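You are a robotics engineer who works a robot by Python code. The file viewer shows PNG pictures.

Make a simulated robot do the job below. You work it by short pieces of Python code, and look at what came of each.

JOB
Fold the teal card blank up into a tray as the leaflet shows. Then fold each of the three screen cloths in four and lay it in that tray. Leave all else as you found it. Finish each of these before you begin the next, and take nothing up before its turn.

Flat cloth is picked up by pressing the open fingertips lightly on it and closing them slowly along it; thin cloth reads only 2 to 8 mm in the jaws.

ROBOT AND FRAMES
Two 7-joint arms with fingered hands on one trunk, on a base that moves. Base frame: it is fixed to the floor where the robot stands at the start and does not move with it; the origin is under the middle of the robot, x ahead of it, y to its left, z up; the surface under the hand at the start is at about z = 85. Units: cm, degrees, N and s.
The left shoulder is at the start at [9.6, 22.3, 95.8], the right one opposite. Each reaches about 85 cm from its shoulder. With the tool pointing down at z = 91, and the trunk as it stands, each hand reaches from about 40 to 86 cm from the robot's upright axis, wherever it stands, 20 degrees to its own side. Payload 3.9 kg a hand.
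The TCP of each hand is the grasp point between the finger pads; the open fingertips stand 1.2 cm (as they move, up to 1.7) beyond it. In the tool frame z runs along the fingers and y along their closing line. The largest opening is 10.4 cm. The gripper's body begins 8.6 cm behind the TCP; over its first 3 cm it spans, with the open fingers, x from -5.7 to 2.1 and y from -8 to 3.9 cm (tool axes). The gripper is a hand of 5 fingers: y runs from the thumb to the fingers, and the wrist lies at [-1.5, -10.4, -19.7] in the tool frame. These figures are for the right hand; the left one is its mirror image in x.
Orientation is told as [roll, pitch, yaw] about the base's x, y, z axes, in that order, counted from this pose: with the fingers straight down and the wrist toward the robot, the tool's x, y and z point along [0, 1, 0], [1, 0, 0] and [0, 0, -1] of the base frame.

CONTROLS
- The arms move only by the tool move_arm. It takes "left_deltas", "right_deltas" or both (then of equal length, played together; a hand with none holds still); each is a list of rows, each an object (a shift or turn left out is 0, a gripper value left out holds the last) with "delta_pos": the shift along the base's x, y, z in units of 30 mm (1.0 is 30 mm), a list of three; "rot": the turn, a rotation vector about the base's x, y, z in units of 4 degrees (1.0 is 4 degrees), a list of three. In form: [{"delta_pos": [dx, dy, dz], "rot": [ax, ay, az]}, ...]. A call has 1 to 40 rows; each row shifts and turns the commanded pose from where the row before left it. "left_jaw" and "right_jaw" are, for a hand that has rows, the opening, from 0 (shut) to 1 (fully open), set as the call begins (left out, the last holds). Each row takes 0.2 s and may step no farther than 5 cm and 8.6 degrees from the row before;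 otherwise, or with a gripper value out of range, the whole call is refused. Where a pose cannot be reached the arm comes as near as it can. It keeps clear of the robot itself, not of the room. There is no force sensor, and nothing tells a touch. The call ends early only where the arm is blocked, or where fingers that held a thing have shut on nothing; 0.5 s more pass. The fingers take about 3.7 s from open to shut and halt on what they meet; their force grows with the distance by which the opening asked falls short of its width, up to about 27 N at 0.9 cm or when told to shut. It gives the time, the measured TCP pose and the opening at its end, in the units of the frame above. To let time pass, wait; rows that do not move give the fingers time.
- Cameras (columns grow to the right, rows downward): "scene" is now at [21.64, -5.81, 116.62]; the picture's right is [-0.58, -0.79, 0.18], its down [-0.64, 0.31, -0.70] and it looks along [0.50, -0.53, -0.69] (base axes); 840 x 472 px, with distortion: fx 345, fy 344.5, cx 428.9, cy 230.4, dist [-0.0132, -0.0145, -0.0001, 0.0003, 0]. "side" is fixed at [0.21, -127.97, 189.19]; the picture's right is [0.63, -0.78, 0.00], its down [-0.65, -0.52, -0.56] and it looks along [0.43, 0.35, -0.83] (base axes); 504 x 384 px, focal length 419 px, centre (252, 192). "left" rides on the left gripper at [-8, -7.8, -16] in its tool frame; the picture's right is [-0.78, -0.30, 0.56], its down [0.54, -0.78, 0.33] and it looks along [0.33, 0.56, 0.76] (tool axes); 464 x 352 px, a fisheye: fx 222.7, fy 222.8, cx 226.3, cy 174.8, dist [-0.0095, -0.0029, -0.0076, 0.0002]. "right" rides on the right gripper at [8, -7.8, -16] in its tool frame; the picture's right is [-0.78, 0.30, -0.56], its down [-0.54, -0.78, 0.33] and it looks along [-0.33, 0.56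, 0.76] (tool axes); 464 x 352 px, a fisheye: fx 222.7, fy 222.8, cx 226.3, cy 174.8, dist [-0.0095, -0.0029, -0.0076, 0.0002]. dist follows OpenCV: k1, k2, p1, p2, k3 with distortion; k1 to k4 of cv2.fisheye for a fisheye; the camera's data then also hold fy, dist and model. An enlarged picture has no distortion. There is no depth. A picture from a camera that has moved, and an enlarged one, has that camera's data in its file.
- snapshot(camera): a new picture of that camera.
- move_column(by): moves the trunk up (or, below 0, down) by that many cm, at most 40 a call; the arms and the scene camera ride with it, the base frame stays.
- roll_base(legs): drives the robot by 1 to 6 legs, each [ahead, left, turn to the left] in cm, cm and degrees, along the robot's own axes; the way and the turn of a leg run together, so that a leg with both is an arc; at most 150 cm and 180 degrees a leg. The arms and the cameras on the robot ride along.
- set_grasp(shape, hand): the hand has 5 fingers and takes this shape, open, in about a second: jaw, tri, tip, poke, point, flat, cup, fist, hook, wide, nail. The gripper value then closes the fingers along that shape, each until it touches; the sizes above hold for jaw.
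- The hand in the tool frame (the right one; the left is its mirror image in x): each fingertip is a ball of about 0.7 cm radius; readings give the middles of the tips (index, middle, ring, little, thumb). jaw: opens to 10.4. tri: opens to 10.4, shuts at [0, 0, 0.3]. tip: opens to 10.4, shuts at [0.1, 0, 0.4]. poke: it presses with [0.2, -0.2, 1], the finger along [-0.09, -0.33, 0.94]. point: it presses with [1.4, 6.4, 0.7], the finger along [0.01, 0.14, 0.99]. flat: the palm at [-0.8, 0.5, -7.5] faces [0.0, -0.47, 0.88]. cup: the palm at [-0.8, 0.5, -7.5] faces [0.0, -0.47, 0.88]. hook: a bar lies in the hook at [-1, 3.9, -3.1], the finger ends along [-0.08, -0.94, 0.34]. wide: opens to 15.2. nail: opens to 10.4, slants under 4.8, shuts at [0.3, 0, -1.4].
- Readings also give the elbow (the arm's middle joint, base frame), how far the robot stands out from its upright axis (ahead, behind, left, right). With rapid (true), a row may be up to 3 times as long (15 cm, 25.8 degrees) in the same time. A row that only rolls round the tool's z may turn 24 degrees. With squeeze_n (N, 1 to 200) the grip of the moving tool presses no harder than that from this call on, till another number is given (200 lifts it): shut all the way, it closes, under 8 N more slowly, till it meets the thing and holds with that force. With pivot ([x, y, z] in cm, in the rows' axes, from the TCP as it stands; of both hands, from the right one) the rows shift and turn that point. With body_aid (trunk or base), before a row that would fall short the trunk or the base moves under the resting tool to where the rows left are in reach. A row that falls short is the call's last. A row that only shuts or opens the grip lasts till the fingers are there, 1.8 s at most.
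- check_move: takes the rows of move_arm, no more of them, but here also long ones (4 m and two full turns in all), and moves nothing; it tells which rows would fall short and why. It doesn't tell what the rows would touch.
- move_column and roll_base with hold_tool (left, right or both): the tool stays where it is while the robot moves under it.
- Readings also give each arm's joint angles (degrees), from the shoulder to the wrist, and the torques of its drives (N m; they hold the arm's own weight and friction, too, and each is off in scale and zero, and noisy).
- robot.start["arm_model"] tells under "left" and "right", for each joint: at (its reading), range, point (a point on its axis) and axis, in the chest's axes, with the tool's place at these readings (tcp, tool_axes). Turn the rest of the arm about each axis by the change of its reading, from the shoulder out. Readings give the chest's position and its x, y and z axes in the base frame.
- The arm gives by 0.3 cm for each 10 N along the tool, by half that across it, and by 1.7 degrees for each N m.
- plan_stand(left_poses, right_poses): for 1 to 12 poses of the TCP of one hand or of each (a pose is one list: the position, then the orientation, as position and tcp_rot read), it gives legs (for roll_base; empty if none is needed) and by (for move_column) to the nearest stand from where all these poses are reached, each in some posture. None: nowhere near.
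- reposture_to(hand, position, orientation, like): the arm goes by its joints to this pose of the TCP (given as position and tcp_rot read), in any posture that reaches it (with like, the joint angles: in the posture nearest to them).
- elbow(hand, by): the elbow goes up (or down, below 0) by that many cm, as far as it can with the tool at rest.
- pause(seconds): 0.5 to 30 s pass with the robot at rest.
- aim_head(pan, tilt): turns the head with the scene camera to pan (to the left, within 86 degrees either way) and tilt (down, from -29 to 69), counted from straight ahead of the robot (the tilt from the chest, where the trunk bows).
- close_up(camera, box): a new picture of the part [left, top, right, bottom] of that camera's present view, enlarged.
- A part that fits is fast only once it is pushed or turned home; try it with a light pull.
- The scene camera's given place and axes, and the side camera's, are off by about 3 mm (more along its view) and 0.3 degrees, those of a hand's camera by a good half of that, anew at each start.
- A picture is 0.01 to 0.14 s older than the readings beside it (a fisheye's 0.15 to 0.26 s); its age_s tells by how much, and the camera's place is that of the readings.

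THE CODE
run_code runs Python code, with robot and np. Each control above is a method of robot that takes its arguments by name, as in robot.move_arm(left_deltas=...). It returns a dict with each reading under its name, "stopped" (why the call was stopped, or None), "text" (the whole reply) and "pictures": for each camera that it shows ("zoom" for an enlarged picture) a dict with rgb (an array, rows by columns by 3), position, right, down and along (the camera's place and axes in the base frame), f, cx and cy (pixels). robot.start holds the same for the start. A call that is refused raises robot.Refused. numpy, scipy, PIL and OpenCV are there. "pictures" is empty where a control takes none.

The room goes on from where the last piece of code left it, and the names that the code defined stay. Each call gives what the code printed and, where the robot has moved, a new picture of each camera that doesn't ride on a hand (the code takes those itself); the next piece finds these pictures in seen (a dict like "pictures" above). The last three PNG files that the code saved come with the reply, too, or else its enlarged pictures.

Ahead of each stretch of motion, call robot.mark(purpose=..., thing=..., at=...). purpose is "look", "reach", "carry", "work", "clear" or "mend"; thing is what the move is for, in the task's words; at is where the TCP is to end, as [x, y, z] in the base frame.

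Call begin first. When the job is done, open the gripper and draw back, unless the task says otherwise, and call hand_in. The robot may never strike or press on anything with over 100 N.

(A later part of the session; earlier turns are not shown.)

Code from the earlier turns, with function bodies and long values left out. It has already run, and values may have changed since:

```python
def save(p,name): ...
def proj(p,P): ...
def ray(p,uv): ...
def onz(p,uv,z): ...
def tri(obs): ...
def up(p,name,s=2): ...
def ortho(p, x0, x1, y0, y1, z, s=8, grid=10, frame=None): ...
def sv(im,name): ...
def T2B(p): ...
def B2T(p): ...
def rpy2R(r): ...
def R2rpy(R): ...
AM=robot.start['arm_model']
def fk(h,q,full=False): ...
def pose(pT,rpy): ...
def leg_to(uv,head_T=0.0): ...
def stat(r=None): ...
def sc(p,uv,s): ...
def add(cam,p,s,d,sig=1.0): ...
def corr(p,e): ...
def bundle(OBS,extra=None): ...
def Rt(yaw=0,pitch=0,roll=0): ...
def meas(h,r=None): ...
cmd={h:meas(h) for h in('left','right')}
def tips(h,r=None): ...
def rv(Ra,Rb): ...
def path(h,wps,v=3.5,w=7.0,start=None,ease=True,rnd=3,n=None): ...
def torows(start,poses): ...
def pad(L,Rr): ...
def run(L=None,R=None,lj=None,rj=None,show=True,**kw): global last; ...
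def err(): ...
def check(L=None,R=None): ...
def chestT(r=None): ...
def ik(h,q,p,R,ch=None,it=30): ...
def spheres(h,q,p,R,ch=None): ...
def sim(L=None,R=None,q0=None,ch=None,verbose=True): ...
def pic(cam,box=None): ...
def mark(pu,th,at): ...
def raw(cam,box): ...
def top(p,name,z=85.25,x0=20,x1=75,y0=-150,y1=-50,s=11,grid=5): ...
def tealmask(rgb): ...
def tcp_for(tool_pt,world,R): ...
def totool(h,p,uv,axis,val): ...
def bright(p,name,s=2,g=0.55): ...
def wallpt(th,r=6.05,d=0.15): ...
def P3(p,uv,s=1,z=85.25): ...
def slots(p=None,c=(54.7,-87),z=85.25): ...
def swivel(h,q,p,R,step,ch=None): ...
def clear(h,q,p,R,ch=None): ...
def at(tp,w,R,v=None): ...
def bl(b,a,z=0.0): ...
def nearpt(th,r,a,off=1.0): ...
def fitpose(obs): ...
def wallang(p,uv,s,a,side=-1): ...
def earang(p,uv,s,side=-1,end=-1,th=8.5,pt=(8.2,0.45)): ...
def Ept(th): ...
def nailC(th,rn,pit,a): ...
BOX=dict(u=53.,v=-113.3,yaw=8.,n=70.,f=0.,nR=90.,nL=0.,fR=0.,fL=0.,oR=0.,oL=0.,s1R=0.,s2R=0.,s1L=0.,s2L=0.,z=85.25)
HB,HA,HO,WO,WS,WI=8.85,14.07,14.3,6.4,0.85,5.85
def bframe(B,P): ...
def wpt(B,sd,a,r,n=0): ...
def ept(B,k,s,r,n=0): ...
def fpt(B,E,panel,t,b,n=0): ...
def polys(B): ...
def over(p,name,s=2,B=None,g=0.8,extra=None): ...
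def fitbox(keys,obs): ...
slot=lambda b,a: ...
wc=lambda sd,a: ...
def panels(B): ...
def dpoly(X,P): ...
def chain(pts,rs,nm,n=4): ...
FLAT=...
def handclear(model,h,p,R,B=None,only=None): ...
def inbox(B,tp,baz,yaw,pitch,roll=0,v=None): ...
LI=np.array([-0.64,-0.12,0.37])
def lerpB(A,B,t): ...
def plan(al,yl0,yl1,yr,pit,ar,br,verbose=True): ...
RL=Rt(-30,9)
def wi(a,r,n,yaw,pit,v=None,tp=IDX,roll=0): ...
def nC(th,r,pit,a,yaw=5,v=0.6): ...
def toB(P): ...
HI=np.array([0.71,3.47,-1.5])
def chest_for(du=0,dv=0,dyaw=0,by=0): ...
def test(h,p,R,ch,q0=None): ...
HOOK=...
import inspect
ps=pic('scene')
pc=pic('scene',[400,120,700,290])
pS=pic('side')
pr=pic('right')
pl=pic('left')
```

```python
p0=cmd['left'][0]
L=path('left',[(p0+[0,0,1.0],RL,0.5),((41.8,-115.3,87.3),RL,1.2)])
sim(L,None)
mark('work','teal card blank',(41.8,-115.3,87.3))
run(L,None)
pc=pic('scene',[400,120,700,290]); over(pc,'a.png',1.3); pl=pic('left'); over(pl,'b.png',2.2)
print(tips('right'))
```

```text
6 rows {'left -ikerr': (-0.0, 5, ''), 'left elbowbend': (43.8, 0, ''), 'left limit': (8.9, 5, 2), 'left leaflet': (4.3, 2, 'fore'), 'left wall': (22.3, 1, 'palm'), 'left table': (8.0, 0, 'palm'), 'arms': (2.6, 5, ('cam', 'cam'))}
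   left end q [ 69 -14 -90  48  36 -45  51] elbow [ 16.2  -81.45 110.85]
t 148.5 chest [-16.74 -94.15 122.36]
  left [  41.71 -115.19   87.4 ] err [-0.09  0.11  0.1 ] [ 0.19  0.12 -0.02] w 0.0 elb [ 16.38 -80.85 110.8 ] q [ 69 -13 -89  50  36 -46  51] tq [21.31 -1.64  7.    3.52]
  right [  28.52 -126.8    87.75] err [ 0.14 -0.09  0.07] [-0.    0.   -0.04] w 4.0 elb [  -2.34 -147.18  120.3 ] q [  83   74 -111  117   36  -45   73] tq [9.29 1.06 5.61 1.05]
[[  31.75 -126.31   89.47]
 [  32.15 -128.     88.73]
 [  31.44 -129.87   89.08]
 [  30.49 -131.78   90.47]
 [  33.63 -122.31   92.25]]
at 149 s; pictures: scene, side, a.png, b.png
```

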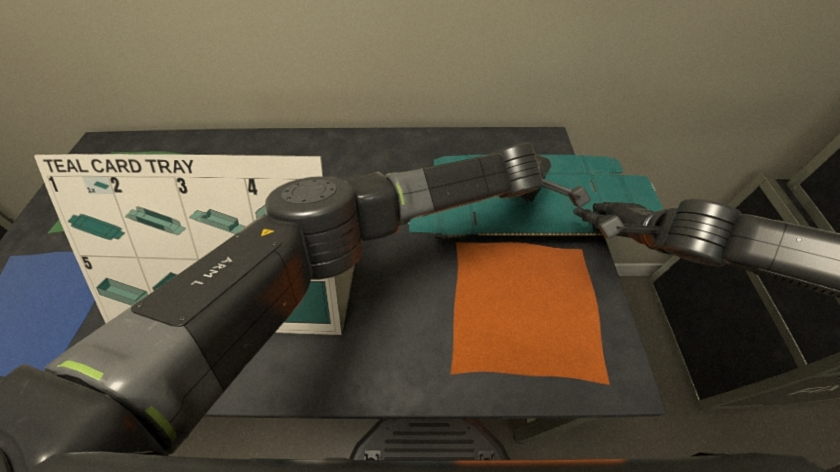

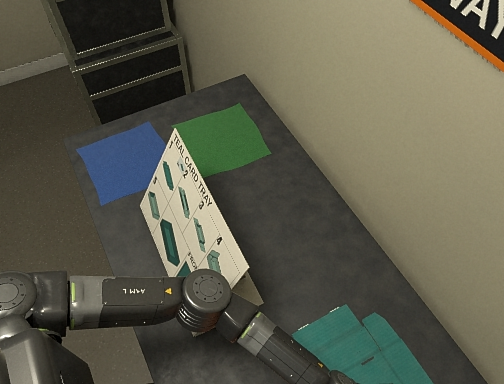

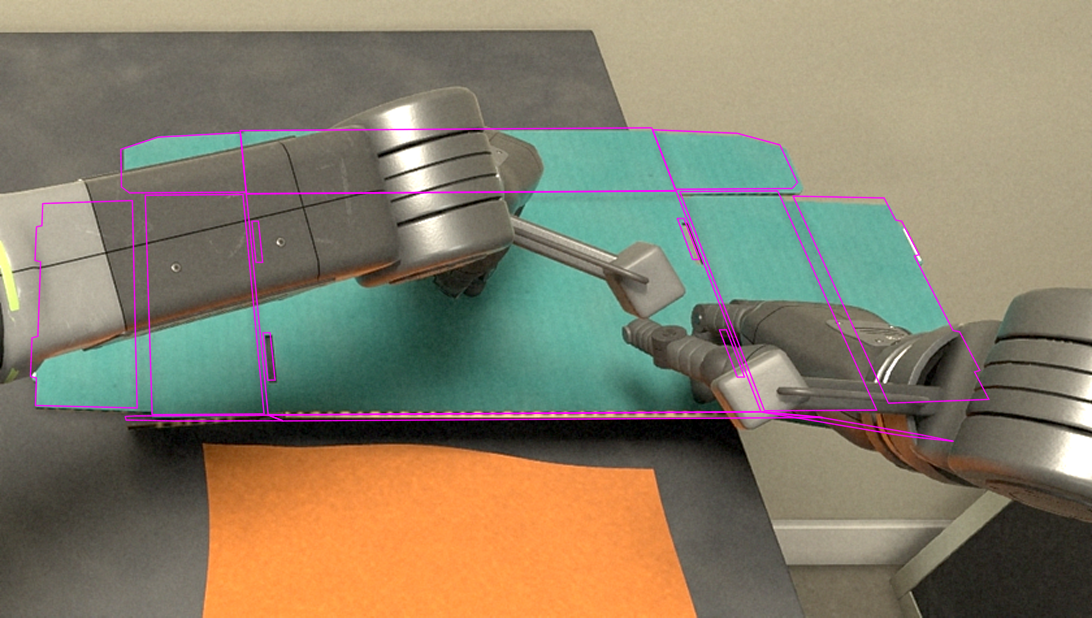

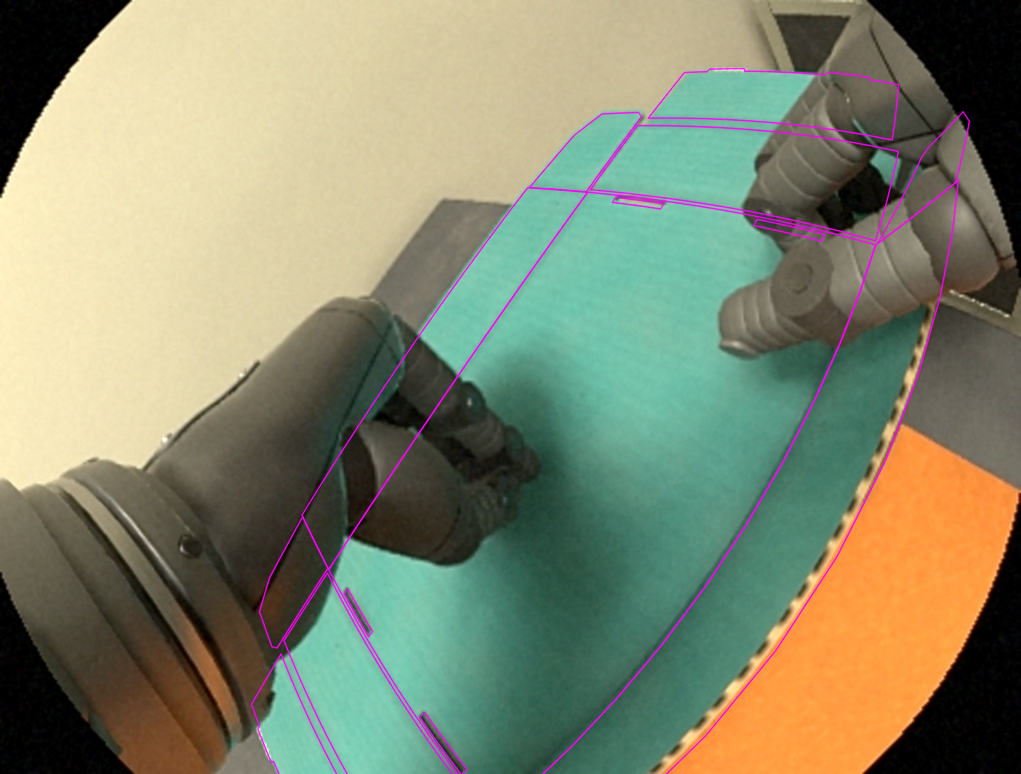

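```python
bright(pc,'a.png',1.3,0.8)
pz=pic('scene',[410,195,530,255]); bright(pz,'b.png',1.3,0.7)
pr=pic('right'); bright(pr,'c.png',2.2,0.7)
```

```text
at 149 s; pictures: a.png, b.png, c.png
```

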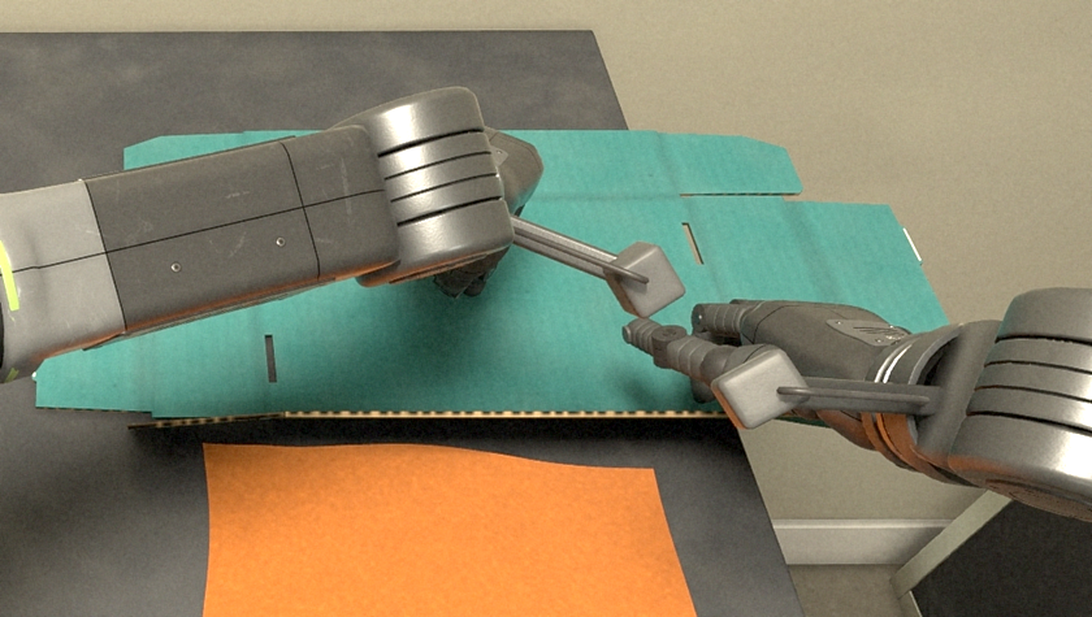

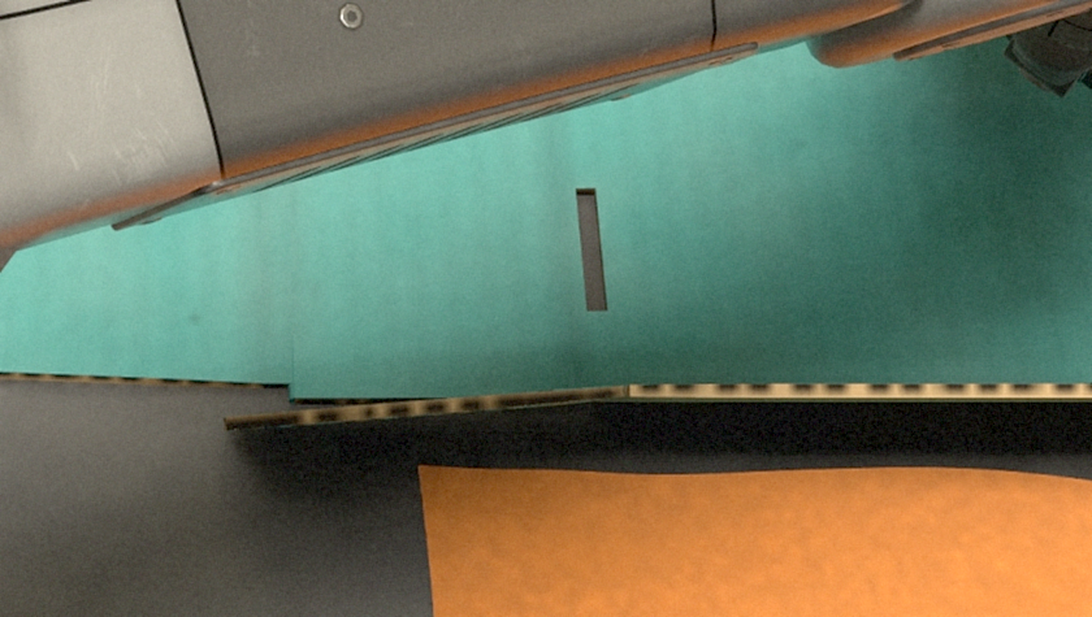

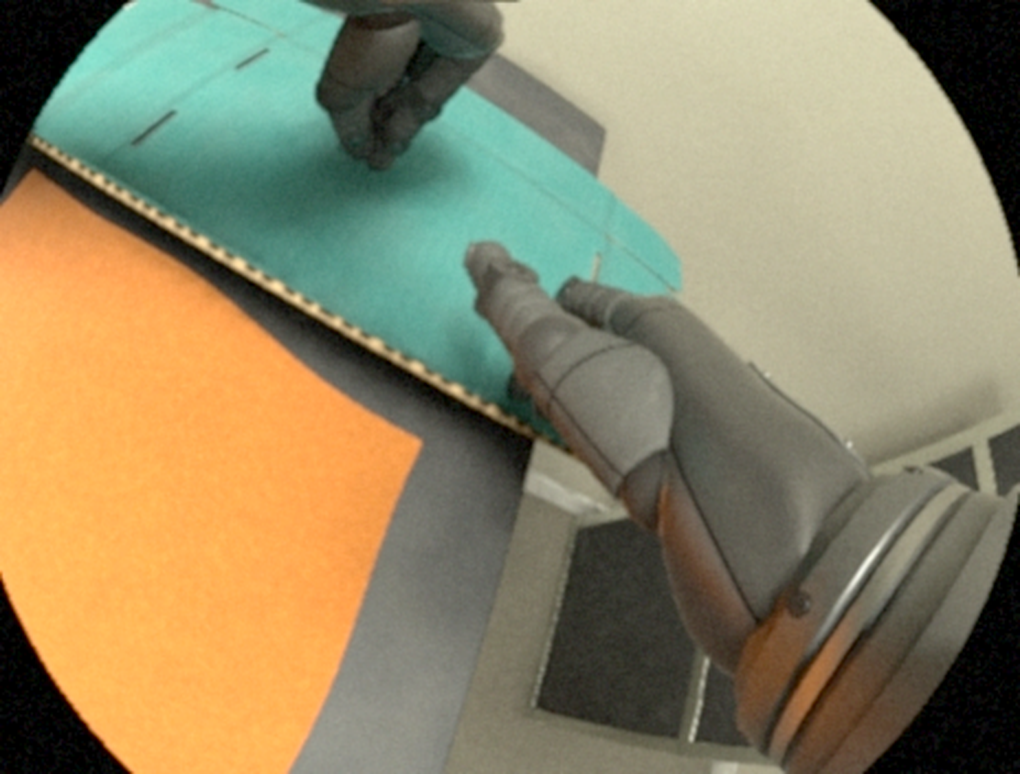

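```python
fitbox(['u','v','yaw','n'],[(wc('f',-1),pc,(658,131),1.3),(slot(1,-1),pc,(693,243),1.3),(slot(-1,1),pz,(591,250),1.3),(lambda B:fpt(B,'L',0,WO,-8.7),pz,(290,399),1.3),(wc('n',1),pz,(629,391),1.3),(lambda B:fpt(B,'R',2,WI,8.2),pc,(890,206),1.3),(lambda B:fpt(B,'L',2,WI,-8.2),pc,(36,407),1.3)])
print(wpt(BOX,'f',-HA,6.05), wpt(BOX,'n',-HA,0), wpt(BOX,'n',HA,0))
print(handclear(HOOK,'right',*meas('right')))
print(toB(tips('right')))
for h in ('left','right'): print(AM[h]['range'])
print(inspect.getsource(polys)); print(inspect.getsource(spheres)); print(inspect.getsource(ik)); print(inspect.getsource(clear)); print(HOOK); print(FLAT)
```

```text
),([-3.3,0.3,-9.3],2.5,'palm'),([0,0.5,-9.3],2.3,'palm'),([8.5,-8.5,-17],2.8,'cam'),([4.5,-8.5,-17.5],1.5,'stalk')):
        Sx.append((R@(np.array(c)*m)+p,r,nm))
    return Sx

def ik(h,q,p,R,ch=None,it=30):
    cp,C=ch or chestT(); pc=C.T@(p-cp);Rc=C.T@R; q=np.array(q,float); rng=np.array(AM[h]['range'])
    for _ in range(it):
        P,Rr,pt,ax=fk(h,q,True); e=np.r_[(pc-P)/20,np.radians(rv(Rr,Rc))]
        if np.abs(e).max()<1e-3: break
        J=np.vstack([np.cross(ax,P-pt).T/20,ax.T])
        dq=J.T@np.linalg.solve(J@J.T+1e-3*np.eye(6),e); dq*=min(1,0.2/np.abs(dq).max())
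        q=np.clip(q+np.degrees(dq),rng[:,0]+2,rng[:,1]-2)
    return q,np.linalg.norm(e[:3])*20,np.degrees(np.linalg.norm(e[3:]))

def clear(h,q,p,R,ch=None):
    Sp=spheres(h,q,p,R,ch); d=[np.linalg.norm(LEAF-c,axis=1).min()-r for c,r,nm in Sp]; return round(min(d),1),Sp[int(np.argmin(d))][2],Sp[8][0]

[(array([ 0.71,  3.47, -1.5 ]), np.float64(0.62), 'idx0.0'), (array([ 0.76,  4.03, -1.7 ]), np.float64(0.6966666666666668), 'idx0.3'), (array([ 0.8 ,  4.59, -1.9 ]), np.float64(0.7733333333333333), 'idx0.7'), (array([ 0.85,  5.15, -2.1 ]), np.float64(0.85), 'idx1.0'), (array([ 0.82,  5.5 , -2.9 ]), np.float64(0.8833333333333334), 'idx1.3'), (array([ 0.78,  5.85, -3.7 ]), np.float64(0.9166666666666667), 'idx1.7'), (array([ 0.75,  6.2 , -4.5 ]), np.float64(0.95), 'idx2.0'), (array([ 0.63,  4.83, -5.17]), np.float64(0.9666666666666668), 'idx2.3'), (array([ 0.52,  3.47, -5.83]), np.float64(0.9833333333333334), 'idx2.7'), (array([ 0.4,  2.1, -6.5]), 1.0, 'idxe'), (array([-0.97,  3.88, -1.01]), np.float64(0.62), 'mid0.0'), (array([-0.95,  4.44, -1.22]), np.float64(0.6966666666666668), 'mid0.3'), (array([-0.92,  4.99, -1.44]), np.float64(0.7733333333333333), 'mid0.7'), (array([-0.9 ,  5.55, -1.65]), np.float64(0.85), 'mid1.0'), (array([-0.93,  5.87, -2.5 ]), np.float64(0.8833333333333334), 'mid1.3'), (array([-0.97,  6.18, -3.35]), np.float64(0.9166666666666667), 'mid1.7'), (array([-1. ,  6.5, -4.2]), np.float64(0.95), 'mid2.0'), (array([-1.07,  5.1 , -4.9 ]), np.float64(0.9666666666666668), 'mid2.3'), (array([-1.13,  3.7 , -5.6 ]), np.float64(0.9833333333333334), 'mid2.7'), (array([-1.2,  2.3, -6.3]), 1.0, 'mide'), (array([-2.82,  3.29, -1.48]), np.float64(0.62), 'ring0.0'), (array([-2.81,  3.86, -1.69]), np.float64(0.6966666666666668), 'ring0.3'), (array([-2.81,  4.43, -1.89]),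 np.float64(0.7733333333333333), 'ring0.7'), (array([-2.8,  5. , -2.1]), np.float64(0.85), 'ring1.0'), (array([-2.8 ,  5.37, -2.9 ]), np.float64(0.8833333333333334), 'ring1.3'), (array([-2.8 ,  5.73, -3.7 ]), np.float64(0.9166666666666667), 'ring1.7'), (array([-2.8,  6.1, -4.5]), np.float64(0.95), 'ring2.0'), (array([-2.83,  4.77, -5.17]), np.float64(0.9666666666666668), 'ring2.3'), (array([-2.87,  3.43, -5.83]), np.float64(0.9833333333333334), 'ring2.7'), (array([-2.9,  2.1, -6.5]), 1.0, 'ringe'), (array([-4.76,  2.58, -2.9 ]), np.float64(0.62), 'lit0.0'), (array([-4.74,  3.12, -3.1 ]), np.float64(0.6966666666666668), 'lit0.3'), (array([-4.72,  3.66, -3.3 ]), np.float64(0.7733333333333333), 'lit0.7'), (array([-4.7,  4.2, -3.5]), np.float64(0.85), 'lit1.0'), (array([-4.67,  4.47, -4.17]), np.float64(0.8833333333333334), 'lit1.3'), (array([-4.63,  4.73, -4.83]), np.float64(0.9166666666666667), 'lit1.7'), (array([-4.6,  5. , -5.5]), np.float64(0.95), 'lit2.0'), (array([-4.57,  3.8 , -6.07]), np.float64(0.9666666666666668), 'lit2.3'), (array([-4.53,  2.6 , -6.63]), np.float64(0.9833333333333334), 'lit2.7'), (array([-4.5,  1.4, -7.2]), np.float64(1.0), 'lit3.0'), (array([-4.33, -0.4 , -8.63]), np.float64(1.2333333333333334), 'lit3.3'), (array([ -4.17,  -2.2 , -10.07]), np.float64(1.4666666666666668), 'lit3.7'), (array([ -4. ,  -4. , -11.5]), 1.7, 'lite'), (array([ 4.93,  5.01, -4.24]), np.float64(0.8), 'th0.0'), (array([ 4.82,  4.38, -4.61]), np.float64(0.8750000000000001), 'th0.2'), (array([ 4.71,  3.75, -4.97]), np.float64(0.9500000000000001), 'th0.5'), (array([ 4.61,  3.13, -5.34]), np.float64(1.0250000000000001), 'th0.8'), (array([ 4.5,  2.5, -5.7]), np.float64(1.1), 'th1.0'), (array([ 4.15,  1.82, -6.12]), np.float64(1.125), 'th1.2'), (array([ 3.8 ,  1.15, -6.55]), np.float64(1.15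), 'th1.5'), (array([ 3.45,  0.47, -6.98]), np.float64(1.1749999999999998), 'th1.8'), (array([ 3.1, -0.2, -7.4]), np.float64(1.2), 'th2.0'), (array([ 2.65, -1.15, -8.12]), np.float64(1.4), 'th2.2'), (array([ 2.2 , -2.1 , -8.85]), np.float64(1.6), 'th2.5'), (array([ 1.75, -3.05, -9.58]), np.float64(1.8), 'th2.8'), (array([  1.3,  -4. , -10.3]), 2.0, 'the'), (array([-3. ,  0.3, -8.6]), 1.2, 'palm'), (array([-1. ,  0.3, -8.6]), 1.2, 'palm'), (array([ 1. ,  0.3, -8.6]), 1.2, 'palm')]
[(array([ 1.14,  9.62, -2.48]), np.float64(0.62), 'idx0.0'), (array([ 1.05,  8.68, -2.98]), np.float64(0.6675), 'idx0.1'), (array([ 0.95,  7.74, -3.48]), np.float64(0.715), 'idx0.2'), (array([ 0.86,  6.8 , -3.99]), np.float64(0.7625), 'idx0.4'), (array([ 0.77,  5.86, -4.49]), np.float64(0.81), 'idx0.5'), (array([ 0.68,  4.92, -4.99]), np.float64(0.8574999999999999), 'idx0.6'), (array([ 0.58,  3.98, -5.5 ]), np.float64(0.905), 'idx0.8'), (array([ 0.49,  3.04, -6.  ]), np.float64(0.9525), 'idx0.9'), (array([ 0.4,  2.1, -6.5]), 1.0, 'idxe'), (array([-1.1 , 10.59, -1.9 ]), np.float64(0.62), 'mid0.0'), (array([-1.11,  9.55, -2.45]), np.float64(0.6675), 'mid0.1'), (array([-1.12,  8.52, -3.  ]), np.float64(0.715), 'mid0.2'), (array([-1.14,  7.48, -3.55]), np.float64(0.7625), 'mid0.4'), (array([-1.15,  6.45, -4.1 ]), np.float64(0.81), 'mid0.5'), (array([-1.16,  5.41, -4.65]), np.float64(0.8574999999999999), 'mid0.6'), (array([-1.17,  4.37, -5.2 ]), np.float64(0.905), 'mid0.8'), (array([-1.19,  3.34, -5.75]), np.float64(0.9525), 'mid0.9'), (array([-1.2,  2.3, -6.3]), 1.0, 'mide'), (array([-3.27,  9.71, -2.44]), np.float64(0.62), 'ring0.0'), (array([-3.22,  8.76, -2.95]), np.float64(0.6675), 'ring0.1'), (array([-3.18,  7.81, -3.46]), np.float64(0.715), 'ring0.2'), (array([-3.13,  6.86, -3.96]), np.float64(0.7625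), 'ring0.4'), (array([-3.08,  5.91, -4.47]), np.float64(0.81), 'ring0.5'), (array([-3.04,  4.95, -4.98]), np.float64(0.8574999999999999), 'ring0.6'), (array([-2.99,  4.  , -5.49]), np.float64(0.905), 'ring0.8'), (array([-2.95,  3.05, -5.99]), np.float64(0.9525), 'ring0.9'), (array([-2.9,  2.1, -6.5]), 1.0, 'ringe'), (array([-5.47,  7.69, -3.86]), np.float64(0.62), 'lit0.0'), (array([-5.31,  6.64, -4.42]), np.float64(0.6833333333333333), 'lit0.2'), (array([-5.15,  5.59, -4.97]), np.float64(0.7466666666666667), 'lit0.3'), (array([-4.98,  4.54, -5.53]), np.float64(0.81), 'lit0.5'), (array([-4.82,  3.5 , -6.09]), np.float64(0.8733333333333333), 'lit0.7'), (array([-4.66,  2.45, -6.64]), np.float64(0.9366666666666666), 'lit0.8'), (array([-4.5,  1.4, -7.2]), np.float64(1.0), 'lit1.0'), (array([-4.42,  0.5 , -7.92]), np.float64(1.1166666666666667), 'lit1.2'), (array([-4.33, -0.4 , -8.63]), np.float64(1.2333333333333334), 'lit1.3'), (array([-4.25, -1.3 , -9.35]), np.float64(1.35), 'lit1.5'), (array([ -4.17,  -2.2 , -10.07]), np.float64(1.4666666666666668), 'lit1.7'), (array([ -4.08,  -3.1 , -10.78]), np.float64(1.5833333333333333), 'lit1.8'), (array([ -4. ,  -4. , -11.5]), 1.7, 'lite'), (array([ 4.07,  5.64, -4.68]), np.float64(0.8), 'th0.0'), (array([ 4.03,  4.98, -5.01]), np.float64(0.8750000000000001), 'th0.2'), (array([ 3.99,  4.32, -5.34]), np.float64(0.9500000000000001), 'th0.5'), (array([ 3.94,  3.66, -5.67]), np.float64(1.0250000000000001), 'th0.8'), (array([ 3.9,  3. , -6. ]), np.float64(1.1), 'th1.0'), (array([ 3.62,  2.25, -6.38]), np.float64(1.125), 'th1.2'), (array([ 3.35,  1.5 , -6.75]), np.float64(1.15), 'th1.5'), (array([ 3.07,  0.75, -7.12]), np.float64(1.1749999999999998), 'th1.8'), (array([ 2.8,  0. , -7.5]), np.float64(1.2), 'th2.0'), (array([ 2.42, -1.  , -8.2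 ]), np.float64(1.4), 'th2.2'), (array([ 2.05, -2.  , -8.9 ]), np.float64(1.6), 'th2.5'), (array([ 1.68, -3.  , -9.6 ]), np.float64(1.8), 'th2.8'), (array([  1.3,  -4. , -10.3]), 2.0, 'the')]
at 149 s; pictures: none, as the robot has not moved
```

```python
print(BOX)
print(wpt(BOX,'f',-HA,6.05), wpt(BOX,'n',-HA,0), wpt(BOX,'n',HA,0))
print(handclear(HOOK,'right',*meas('right')))
print(toB(tips('right')))
for h in ('left','right'): print(AM[h]['range'])
over(pc,'a.png',1.3)
```

```text
{'u': 41.730793143099966, 'v': -117.32889835043123, 'yaw': -0.2762709635583929, 'n': 58.36177305248933, 'f': 0.0, 'nR': -10, 'nL': 0.0, 'fR': 0.0, 'fL': 0.0, 'oR': 0.0, 'oL': 0.0, 's1R': 0.0, 's2R': 0.0, 's1L': 0.0, 's2L': 0.0, 'z': 85.25}
[  56.56 -131.47   85.25] [  32.81 -131.36   85.25] [  32.95 -103.22   85.25]
{'n': (0.39, 'ring0.0'), 'nR': (0.47, 'lit0.0')}
[[ -9.94  -9.03   4.22]
 [ -9.53 -10.72   3.48]
 [-10.23 -12.59   3.83]
 [-11.18 -14.51   5.22]
 [ -8.07  -5.02   7.  ]]
[[-66.0, 170.0], [-23.0, 147.0], [-147.0, 147.0], [2.0, 144.0], [-164.0, 164.0], [-115.0, 115.0], [-172.0, 172.0]]
[[-66.0, 170.0], [-23.0, 147.0], [-147.0, 147.0], [2.0, 144.0], [-164.0, 164.0], [-115.0, 115.0], [-172.0, 172.0]]
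at 149 s; pictures: a.png
```

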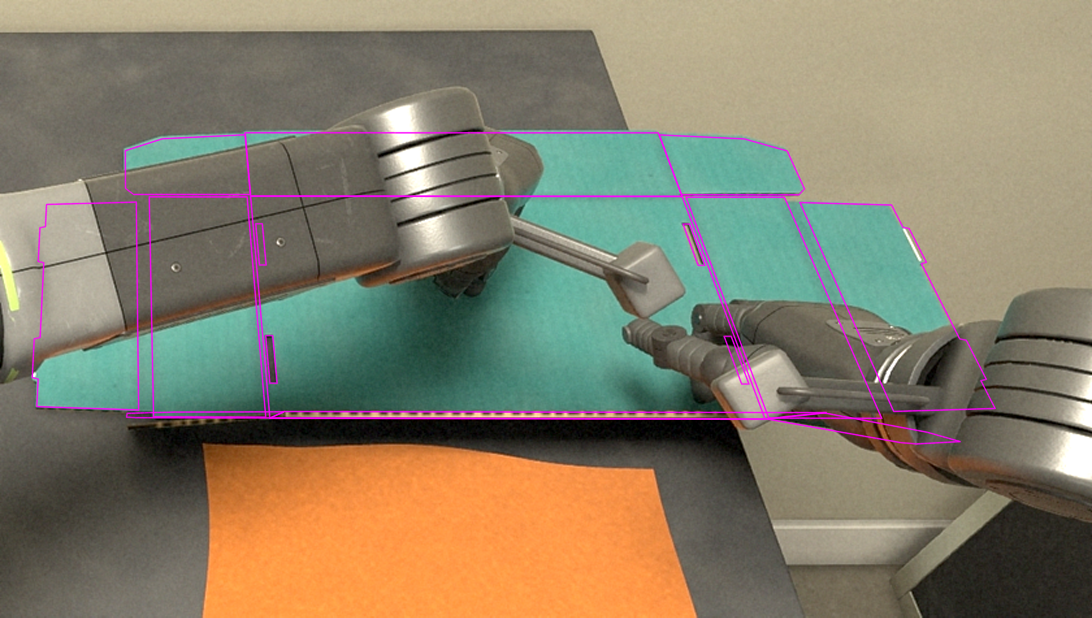

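```python
BOX['nL']=-10
HM=np.array([-0.97,3.88,-1.01])
Bp=dict(BOX,u=40.7,v=-117.25,yaw=-2.9)
def fC(B,th,r,a,yaw,pit,roll,v=0.7,tp=HI): return at(tp,wpt(dict(B,f=th),'f',a,r,-0.92),Rt(B['yaw']+yaw,pit,roll),v)
def holdL(B,b,a,z=85.18,R=RL):
    w=bframe(B,[b,a,0])[0]; p=tcp_for(LI,w,R); p[2]=z; return (p,R)
print(LI, holdL(Bp,-1,-1.5)[0], wpt(Bp,'f',-HA,6.05))
def farpath(B):
    aa=toB([55,-130.6,85])[0][1]
    return [fC(B,0,5.1,aa,3,3,13,0.6),fC(B,15,5.0,aa+0.1,3,3,13),fC(B,30,4.8,aa+0.6,4,3,13),fC(B,45,4.7,aa+2.2,6,3,14,1),fC(B,60,4.9,-8.6,8,3,15,1),fC(B,80,5.2,-7.2,10,3,16,1),fC(B,100,5.3,-7,10,3,16),fC(B,120,5.4,-7,10,3,16),fC(B,140,5.4,-7,10,3,16),fC(B,158,5.4,-7,10,3,16)]
W=farpath(Bp); ths=[0,15,30,45,60,80,100,120,140,158]
for th,w in zip(ths,W):
    Bq=dict(Bp,f=min(th,148)); X=np.array([HI,HM,[-2.82,3.29,-1.48],[-4.76,2.58,-2.9]])@w[1].T+w[0]
    o=wpt(Bq,'f',0,0); er=wpt(Bq,'f',0,1)-o; en=wpt(Bq,'f',0,0,1)-o; ea=wpt(Bq,'f',1,0)-o
    print(th,w[0],handclear(HOOK,'right',w[0],w[1],Bq),'r',(X-o)@er,'n',(X-o)@en,'a',(X-o)@ea)
for a_ in (0,-1.5,-3):
    Lh=path('left',[holdL(Bp,-1,a_)],n=20)
    Rr=path('right',[at(HI,(50,-131,93),Rt(0,3,13))]+W,n=90)
    print(a_); sim(Lh,Rr)
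```

```text
[-0.64 -0.12  0.37] [  40.   -118.17   85.18] [  54.87 -132.06   85.25]
0 [  50.58 -131.51   82.53] {'f': (-0.3, 'idx0.7'), 'fR': (-0.39, 'lit0.7')} r [5.1  5.63 5.14 4.5 ] n [-0.92 -1.75 -1.74 -0.83] a [-13.21 -14.71 -16.64 -18.89]
15 [  50.56 -131.4    83.85] {'f': (-0.01, 'idx0.7'), 'fR': (-0.25, 'lit0.7')} r [5.   5.3  4.83 4.44] n [-0.92 -1.86 -1.72 -0.68] a [-13.11 -14.61 -16.54 -18.79]
30 [  50.14 -130.94   85.05] {'f': (0.29, 'idx0.7'), 'fR': (-0.04, 'lit0.7')} r [4.8  4.87 4.48 4.41] n [-0.92 -1.92 -1.68 -0.59] a [-12.61 -14.1  -16.04 -18.3 ]
45 [  49.59 -129.4    86.12] {'f': (0.3, 'idx0.0'), 'fR': (0.1, 'lit0.0')} r [4.7  4.52 4.24 4.48] n [-0.92 -1.96 -1.7  -0.72] a [-11.01 -12.46 -14.42 -16.72]
60 [  49.01 -127.05   87.22] {'f': (0.3, 'idx0.0'), 'fR': (0.28, 'lit0.0')} r [4.9  4.46 4.26 4.76] n [-0.92 -1.93 -1.69 -0.9 ] a [ -8.6  -10.02 -11.99 -14.31]
80 [  47.66 -125.66   88.39] {'f': (0.3, 'idx0.0'), 'fR': (0.96, 'lit0.0')} r [5.2  4.43 4.3  5.01] n [-0.92 -1.78 -1.55 -1.07] a [ -7.2   -8.58 -10.56 -12.91]
100 [  45.85 -125.37   88.81] {'f': (0.3, 'idx0.0'), 'fR': (1.06, 'lit0.0')} r [5.3  4.28 4.23 5.08] n [-0.92 -1.46 -1.2  -1.  ] a [ -7.    -8.38 -10.36 -12.71]
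120 [  43.96 -125.28   88.57] {'f': (0.2, 'ring0.0'), 'fR': (1.02, 'lit0.0')} r [5.4  4.26 4.3  5.16] n [-0.92 -1.08 -0.82 -0.91] a [ -7.    -8.38 -10.36 -12.71]
140 [  42.32 -125.19   87.61] {'f': (-0.17, 'ring0.0'), 'fR': (0.97, 'lit0.0')} r [5.4  4.27 4.4  5.18] n [-0.92 -0.68 -0.45 -0.83] a [ -7.    -8.38 -10.36 -12.71]
158 [  41.21 -125.14   86.31] {'base': (1.26, 'ring0.0'), 'f': (-0.63, 'mid0.3'), 'fR': (0.75, 'lit0.0'), 'oR': (2.48, 'lit0.0')} r [5.48 4.39 4.56 5.27] n [0.03 0.43 0.63 0.15] a [ -7.    -8.38 -10.36 -12.71]
0
90 rows {'left -ikerr': (-0.0, 89, ''), 'left elbowbend': (47.3, 19, ''), 'left limit': (6.9, 19, 2), 'left leaflet': (4.6, 0, 'fore'), 'left wall': (24.1, 0, 'palm'), 'left table': (6.9, 19, 'palm'), 'right -ikerr': (-0.0, 89, ''), 'right elbowbend': (43.6, 44, ''), 'right limit': (27.9, 0, 4), 'right leaflet': (36.5, 0, 'cam'), 'right wall': (16.1, 48, 'palm'), 'right table': (6.8, 89, 'palm'), 'arms': (0.4, 3, ('cam', 'cam'))}
   left end q [ 66 -16 -91  47  32 -45  54] elbow [ 15.32 -82.56 109.6 ]
   right end q [  82   58 -111   82   90  -19   22] elbow [   5.88 -142.95  118.74]
-1.5
90 rows {'left -ikerr': (-0.0, 89, ''), 'left elbowbend': (42.3, 89, ''), 'left limit': (3.4, 89, 2), 'left leaflet': (4.6, 0, 'fore'), 'left wall': (24.1, 0, 'palm'), 'left table': (6.9, 19, 'palm'), 'right -ikerr': (-0.0, 89, ''), 'right elbowbend': (43.6, 44, ''), 'right limit': (27.9, 0, 4), 'right leaflet': (36.5, 0, 'cam'), 'right wall': (16.1, 48, 'palm'), 'right table': (6.8, 89, 'palm'), 'arms': (0.2, 3, ('cam', 'cam'))}
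   left end q [ 66 -20 -91  42  33 -44  53] elbow [ 14.63 -84.46 109.86]
   right end q [  82   58 -111   82   90  -19   22] elbow [   5.88 -142.95  118.74]
-3
90 rows {'left -ikerr': (-3.8, 89, ''), 'left elbowbend': (36.7, 19, ''), 'left limit': (2.0, 14, 2), 'left leaflet': (4.6, 0, 'fore'), 'left wall': (24.1, 0, 'palm'), 'left table': (6.9, 19, 'palm'), 'right -ikerr': (-0.0, 89, ''), 'right elbowbend': (43.6, 44, ''), 'right limit': (27.9, 0, 4), 'right leaflet': (36.5, 0, 'cam'), 'right wall': (16.1, 48, 'palm'), 'right table': (6.8, 89, 'palm'), 'arms': (0.1, 3, ('cam', 'cam'))}
   left end q [ 66 -21 -90  37  33 -42  51] elbow [ 14.27 -85.18 109.85]
   right end q [  82   58 -111   82   90  -19   22] elbow [   5.88 -142.95  118.74]
at 149 s; pictures: none, as the robot has not moved
```

```python
p0,R0_=cmd['right']
Rh=Rt(0,3,16)
W=[(p0+[-1.9,0,0],R0_,0.5),(p0+[-1.9,0,0.05],R0_,0.05),(p0+[-0.8,-0.8,3.5],Rt(-3,0,6),2.0),at(HI,(38,-130.5,93),Rt(-1,3,14),3.2),at(HI,(53,-130.6,90),Rh,3.2),at(HI,(56.4,-130.7,87.8),Rh,2)]
Rr=path('right',W)
n=len(Rr); 
Lh=[cmd['left']]*(n-7)+path('left',[holdL(Bp,-1,0.3,z=86.9)],n=7)
sim(Lh,Rr); check(Lh,Rr)
for p,R in Rr[::2]: print(p,handclear(HOOK,'right',p,R,Bp),end=' | ')
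```

```text
18 rows {'left -ikerr': (-0.0, 17, ''), 'left elbowbend': (48.7, 10, ''), 'left limit': (8.5, 17, 2), 'left leaflet': (4.6, 10, 'fore'), 'left wall': (24.1, 10, 'palm'), 'left table': (8.6, 17, 'palm'), 'right -ikerr': (-0.0, 17, ''), 'right elbowbend': (34.3, 17, ''), 'right limit': (23.4, 5, 4), 'right leaflet': (36.3, 0, 'cam'), 'right wall': (13.6, 17, 'palm'), 'right table': (9.3, 3, 'palm'), 'arms': (2.7, 0, ('cam', 'cam'))}
   left end q [ 68 -15 -90  51  33 -47  54] elbow [ 15.94 -81.71 110.31]
   right end q [ 73  37 -92  34 120 -33 -16] elbow [  13.17 -134.38  113.84]
every row is in reach
left fingertips at the last pose, as now bent (base frame): [[22.9, -145.5, 86.7], [24.7, -144.5, 86.6], [25.9, -143.7, 87.0], [27.2, -142.7, 88.3], [23.5, -144.4, 86.9]]
right fingertips at the last pose, as now bent (base frame): [[32.9, -164.6, 88.2], [32.7, -166.2, 87.0], [31.5, -167.7, 87.1], [29.7, -169.4, 87.8], [35.5, -162.1, 91.8]]
[  28.21 -126.71   87.68] {'n': (1.47, 'ring0.0'), 'nR': (1.68, 'lit0.0')} | [  27.38 -126.71   87.68] {'n': (0.77, 'ring0.0'), 'nR': (0.99, 'lit0.0')} | [  26.65 -126.74   87.8 ] {'n': (0.2, 'ring0.0'), 'nR': (0.45, 'lit0.0')} | [  27.39 -127.3    89.7 ] {'n': (1.81, 'ring0.0'), 'nR': (1.84, 'ring0.0')} | [  31.32 -129.24   91.19] {} | [  37.3  -130.72   90.63] {} | [  43.52 -130.83   89.41] {} | [  49.22 -130.88   87.99] {} | [  52.46 -130.95   86.34] {'f': (1.84, 'mid0.0'), 'fR': (1.68, 'ring0.0')} |
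at 149 s; pictures: scene, side
```

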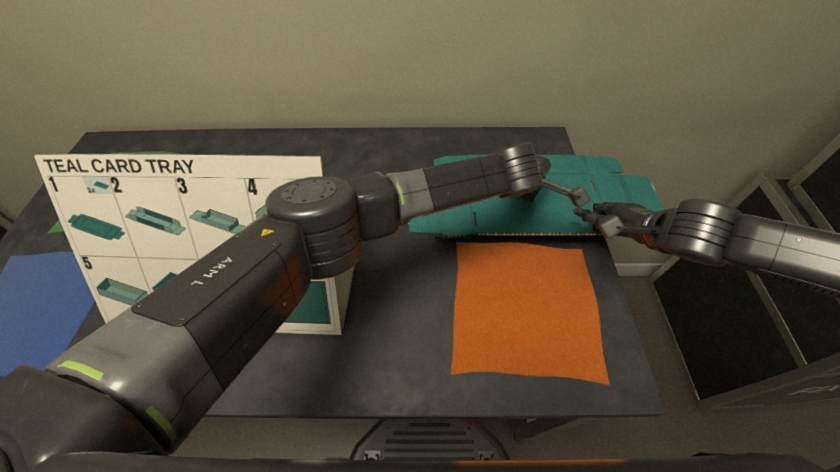

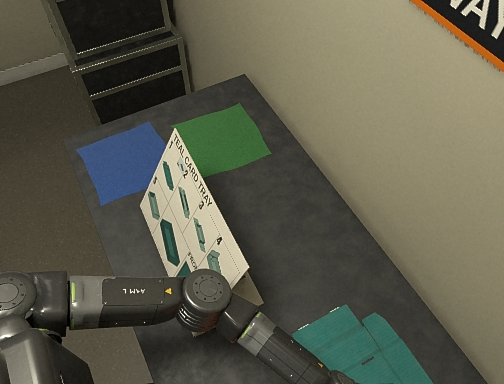

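```python
mark('work','teal card blank',Rr[-1][0])
run(Lh,Rr)
pc=pic('scene',[400,120,700,290]); over(pc,'a.png',1.3,B=Bp); pr=pic('right'); over(pr,'b.png',2.2,B=Bp); pl=pic('left'); over(pl,'c.png',2.2,B=Bp)
print(tips('right'))
```

```text
t 153.4 chest [-16.6  -94.14 122.27]
  left [  40.04 -116.28   86.96] err [-0.04  0.1   0.06] [ 0.27  0.07 -0.01] w 0.0 elb [ 16.22 -81.24 110.7 ] q [ 69 -14 -91  53  34 -48  55] tq [21.02 -2.06  6.91  3.41]
  right [  53.02 -130.96   86.14] err [0.   0.01 0.16] [ 0.1   0.2  -0.23] w 4.0 elb [  12.75 -134.88  114.1 ] q [ 73  38 -92  37 117 -33 -12] tq [18.34  2.89  3.98 -0.26]
[[  56.13 -130.71   88.12]
 [  56.67 -132.17   87.05]
 [  56.05 -134.1    86.93]
 [  55.15 -136.32   87.79]
 [  57.63 -127.36   91.83]]
at 153 s; pictures: scene, side, a.png, b.png, c.png
```

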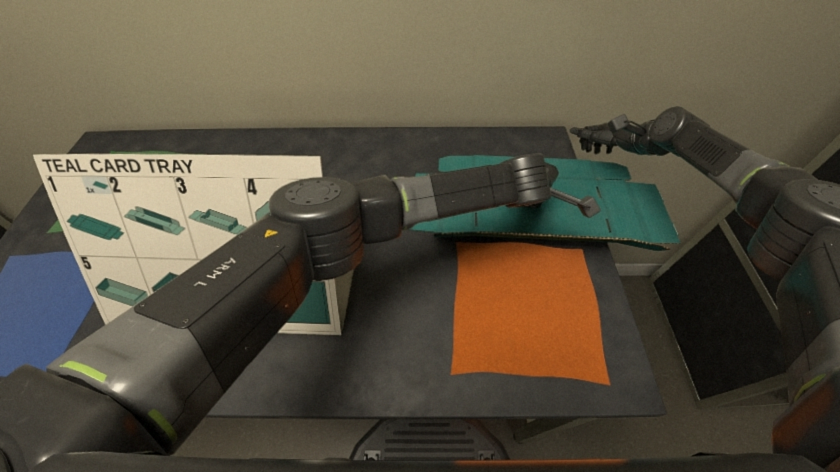

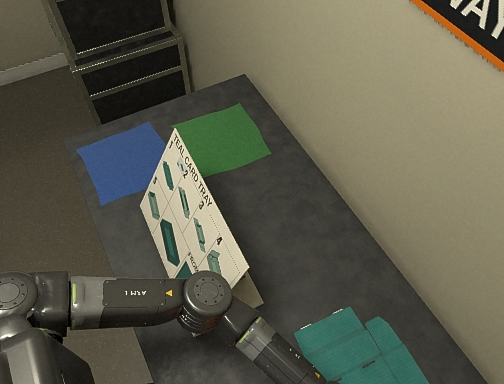

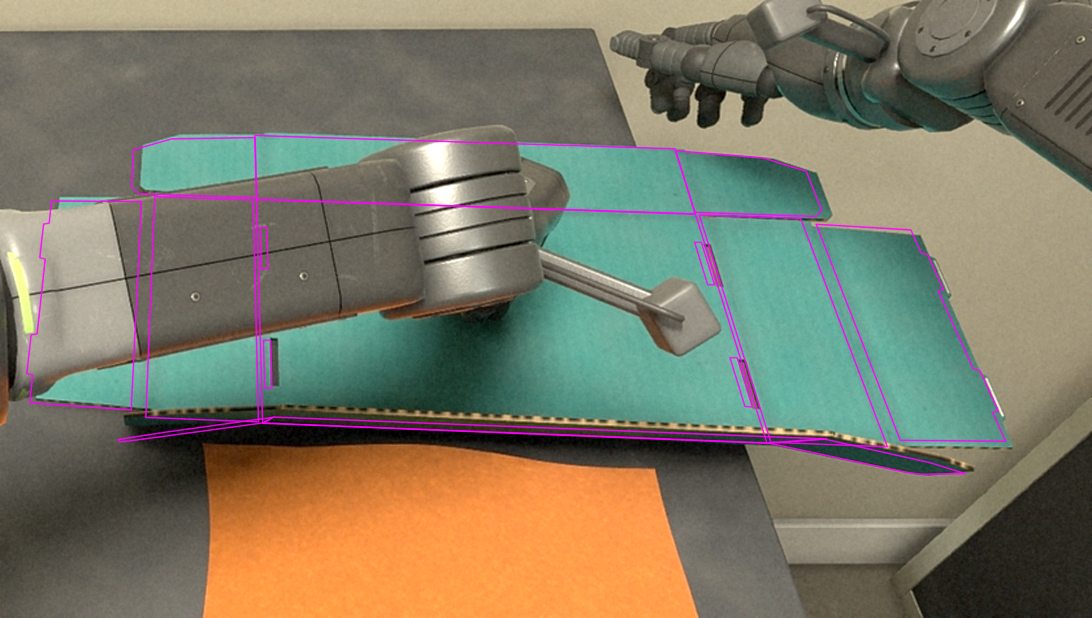

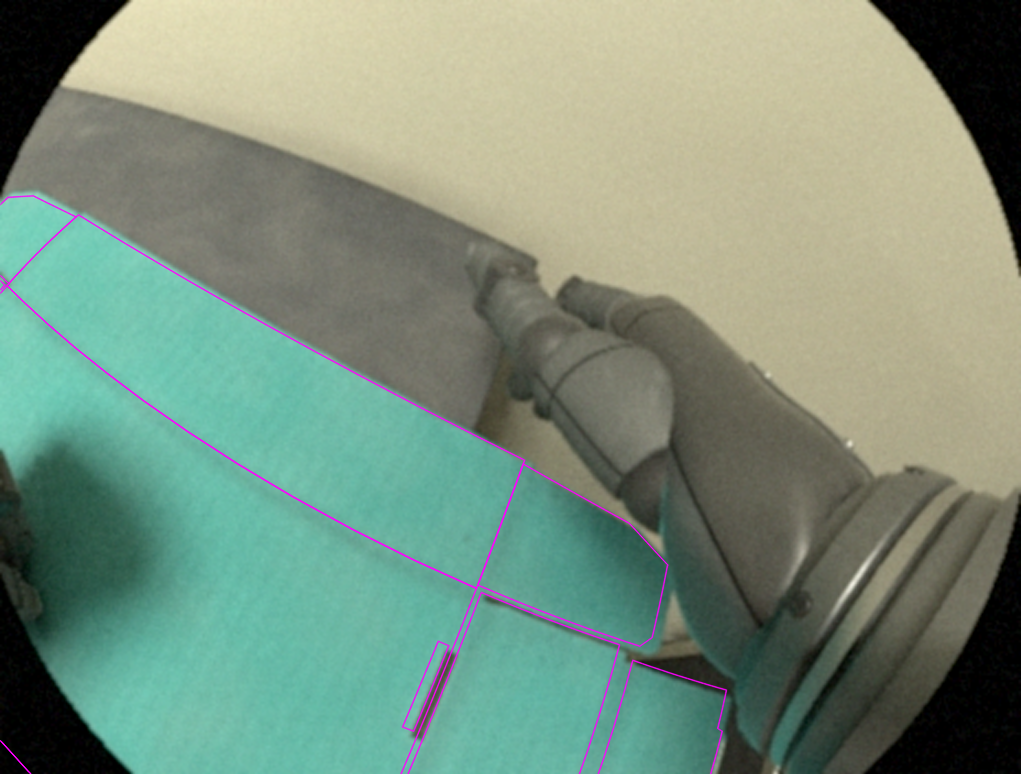

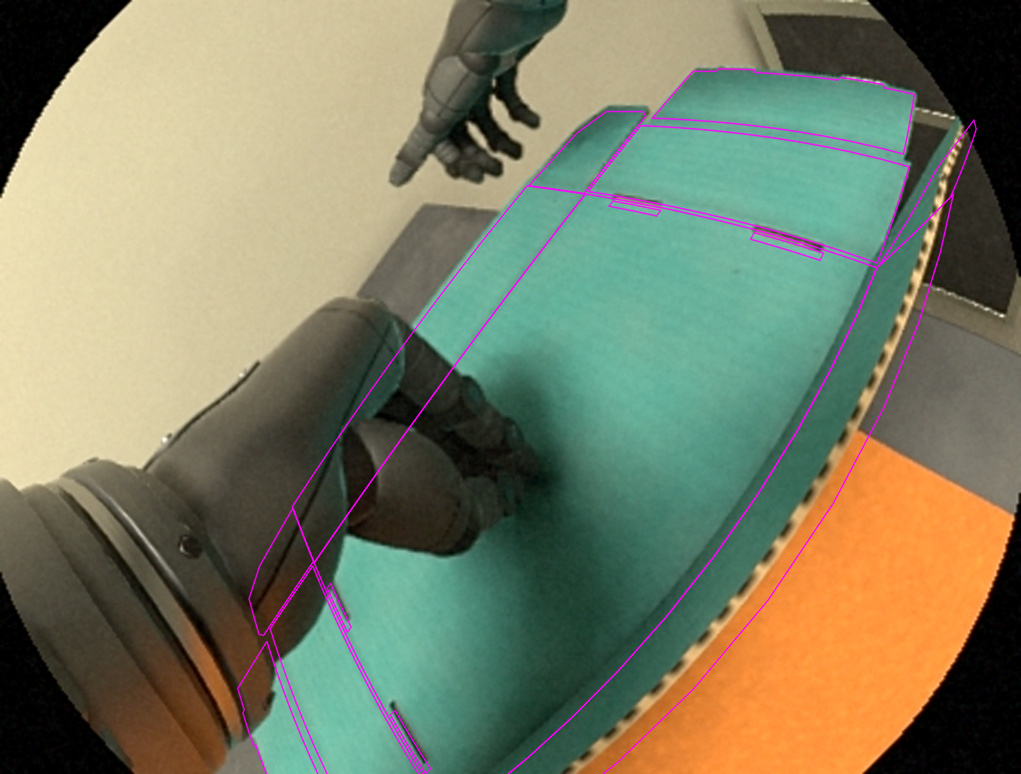

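```python
BOX.update(Bp); BOX['n']=70
fitbox(['u','v','yaw','n'],[(slot(1,-1),pc,(714,264),1.3),(slot(-1,-1),pc,(750,384),1.3),(slot(-1,1),pc,(274,362),1.3),(slot(1,-1),pr,(434,694),2.2),(slot(-1,-1),pl,(789,238),2.2),(slot(1,-1),pl,(638,200),2.2),(wc('n',1),pc,(282,406),1.3),(wc('n',-1),pc,(833,435),1.3),(wc('n',-1),pl,(936,205),2.2)])
over(pc,'a.png',1.3); over(pl,'c.png',2.2)
print(wpt(BOX,'f',-HA,6.05), P3(pr,(474,428),2.2,84.95), P3(pc,(634,146),1.3,84.95), P3(pr,(524,461),2.2))
```

```text
{'u': 40.8, 'v': -117.7, 'yaw': -3.7, 'n': 62.6} res [0.12 0.19 0.16 0.13 0.09 0.1  0.2  0.09 0.9 ]
[  54.77 -132.66   85.25] [  55.47 -129.56   84.95] [  55.43 -129.58   84.95] [  54.81 -132.07   85.25]
at 153 s; pictures: a.png, c.png
```

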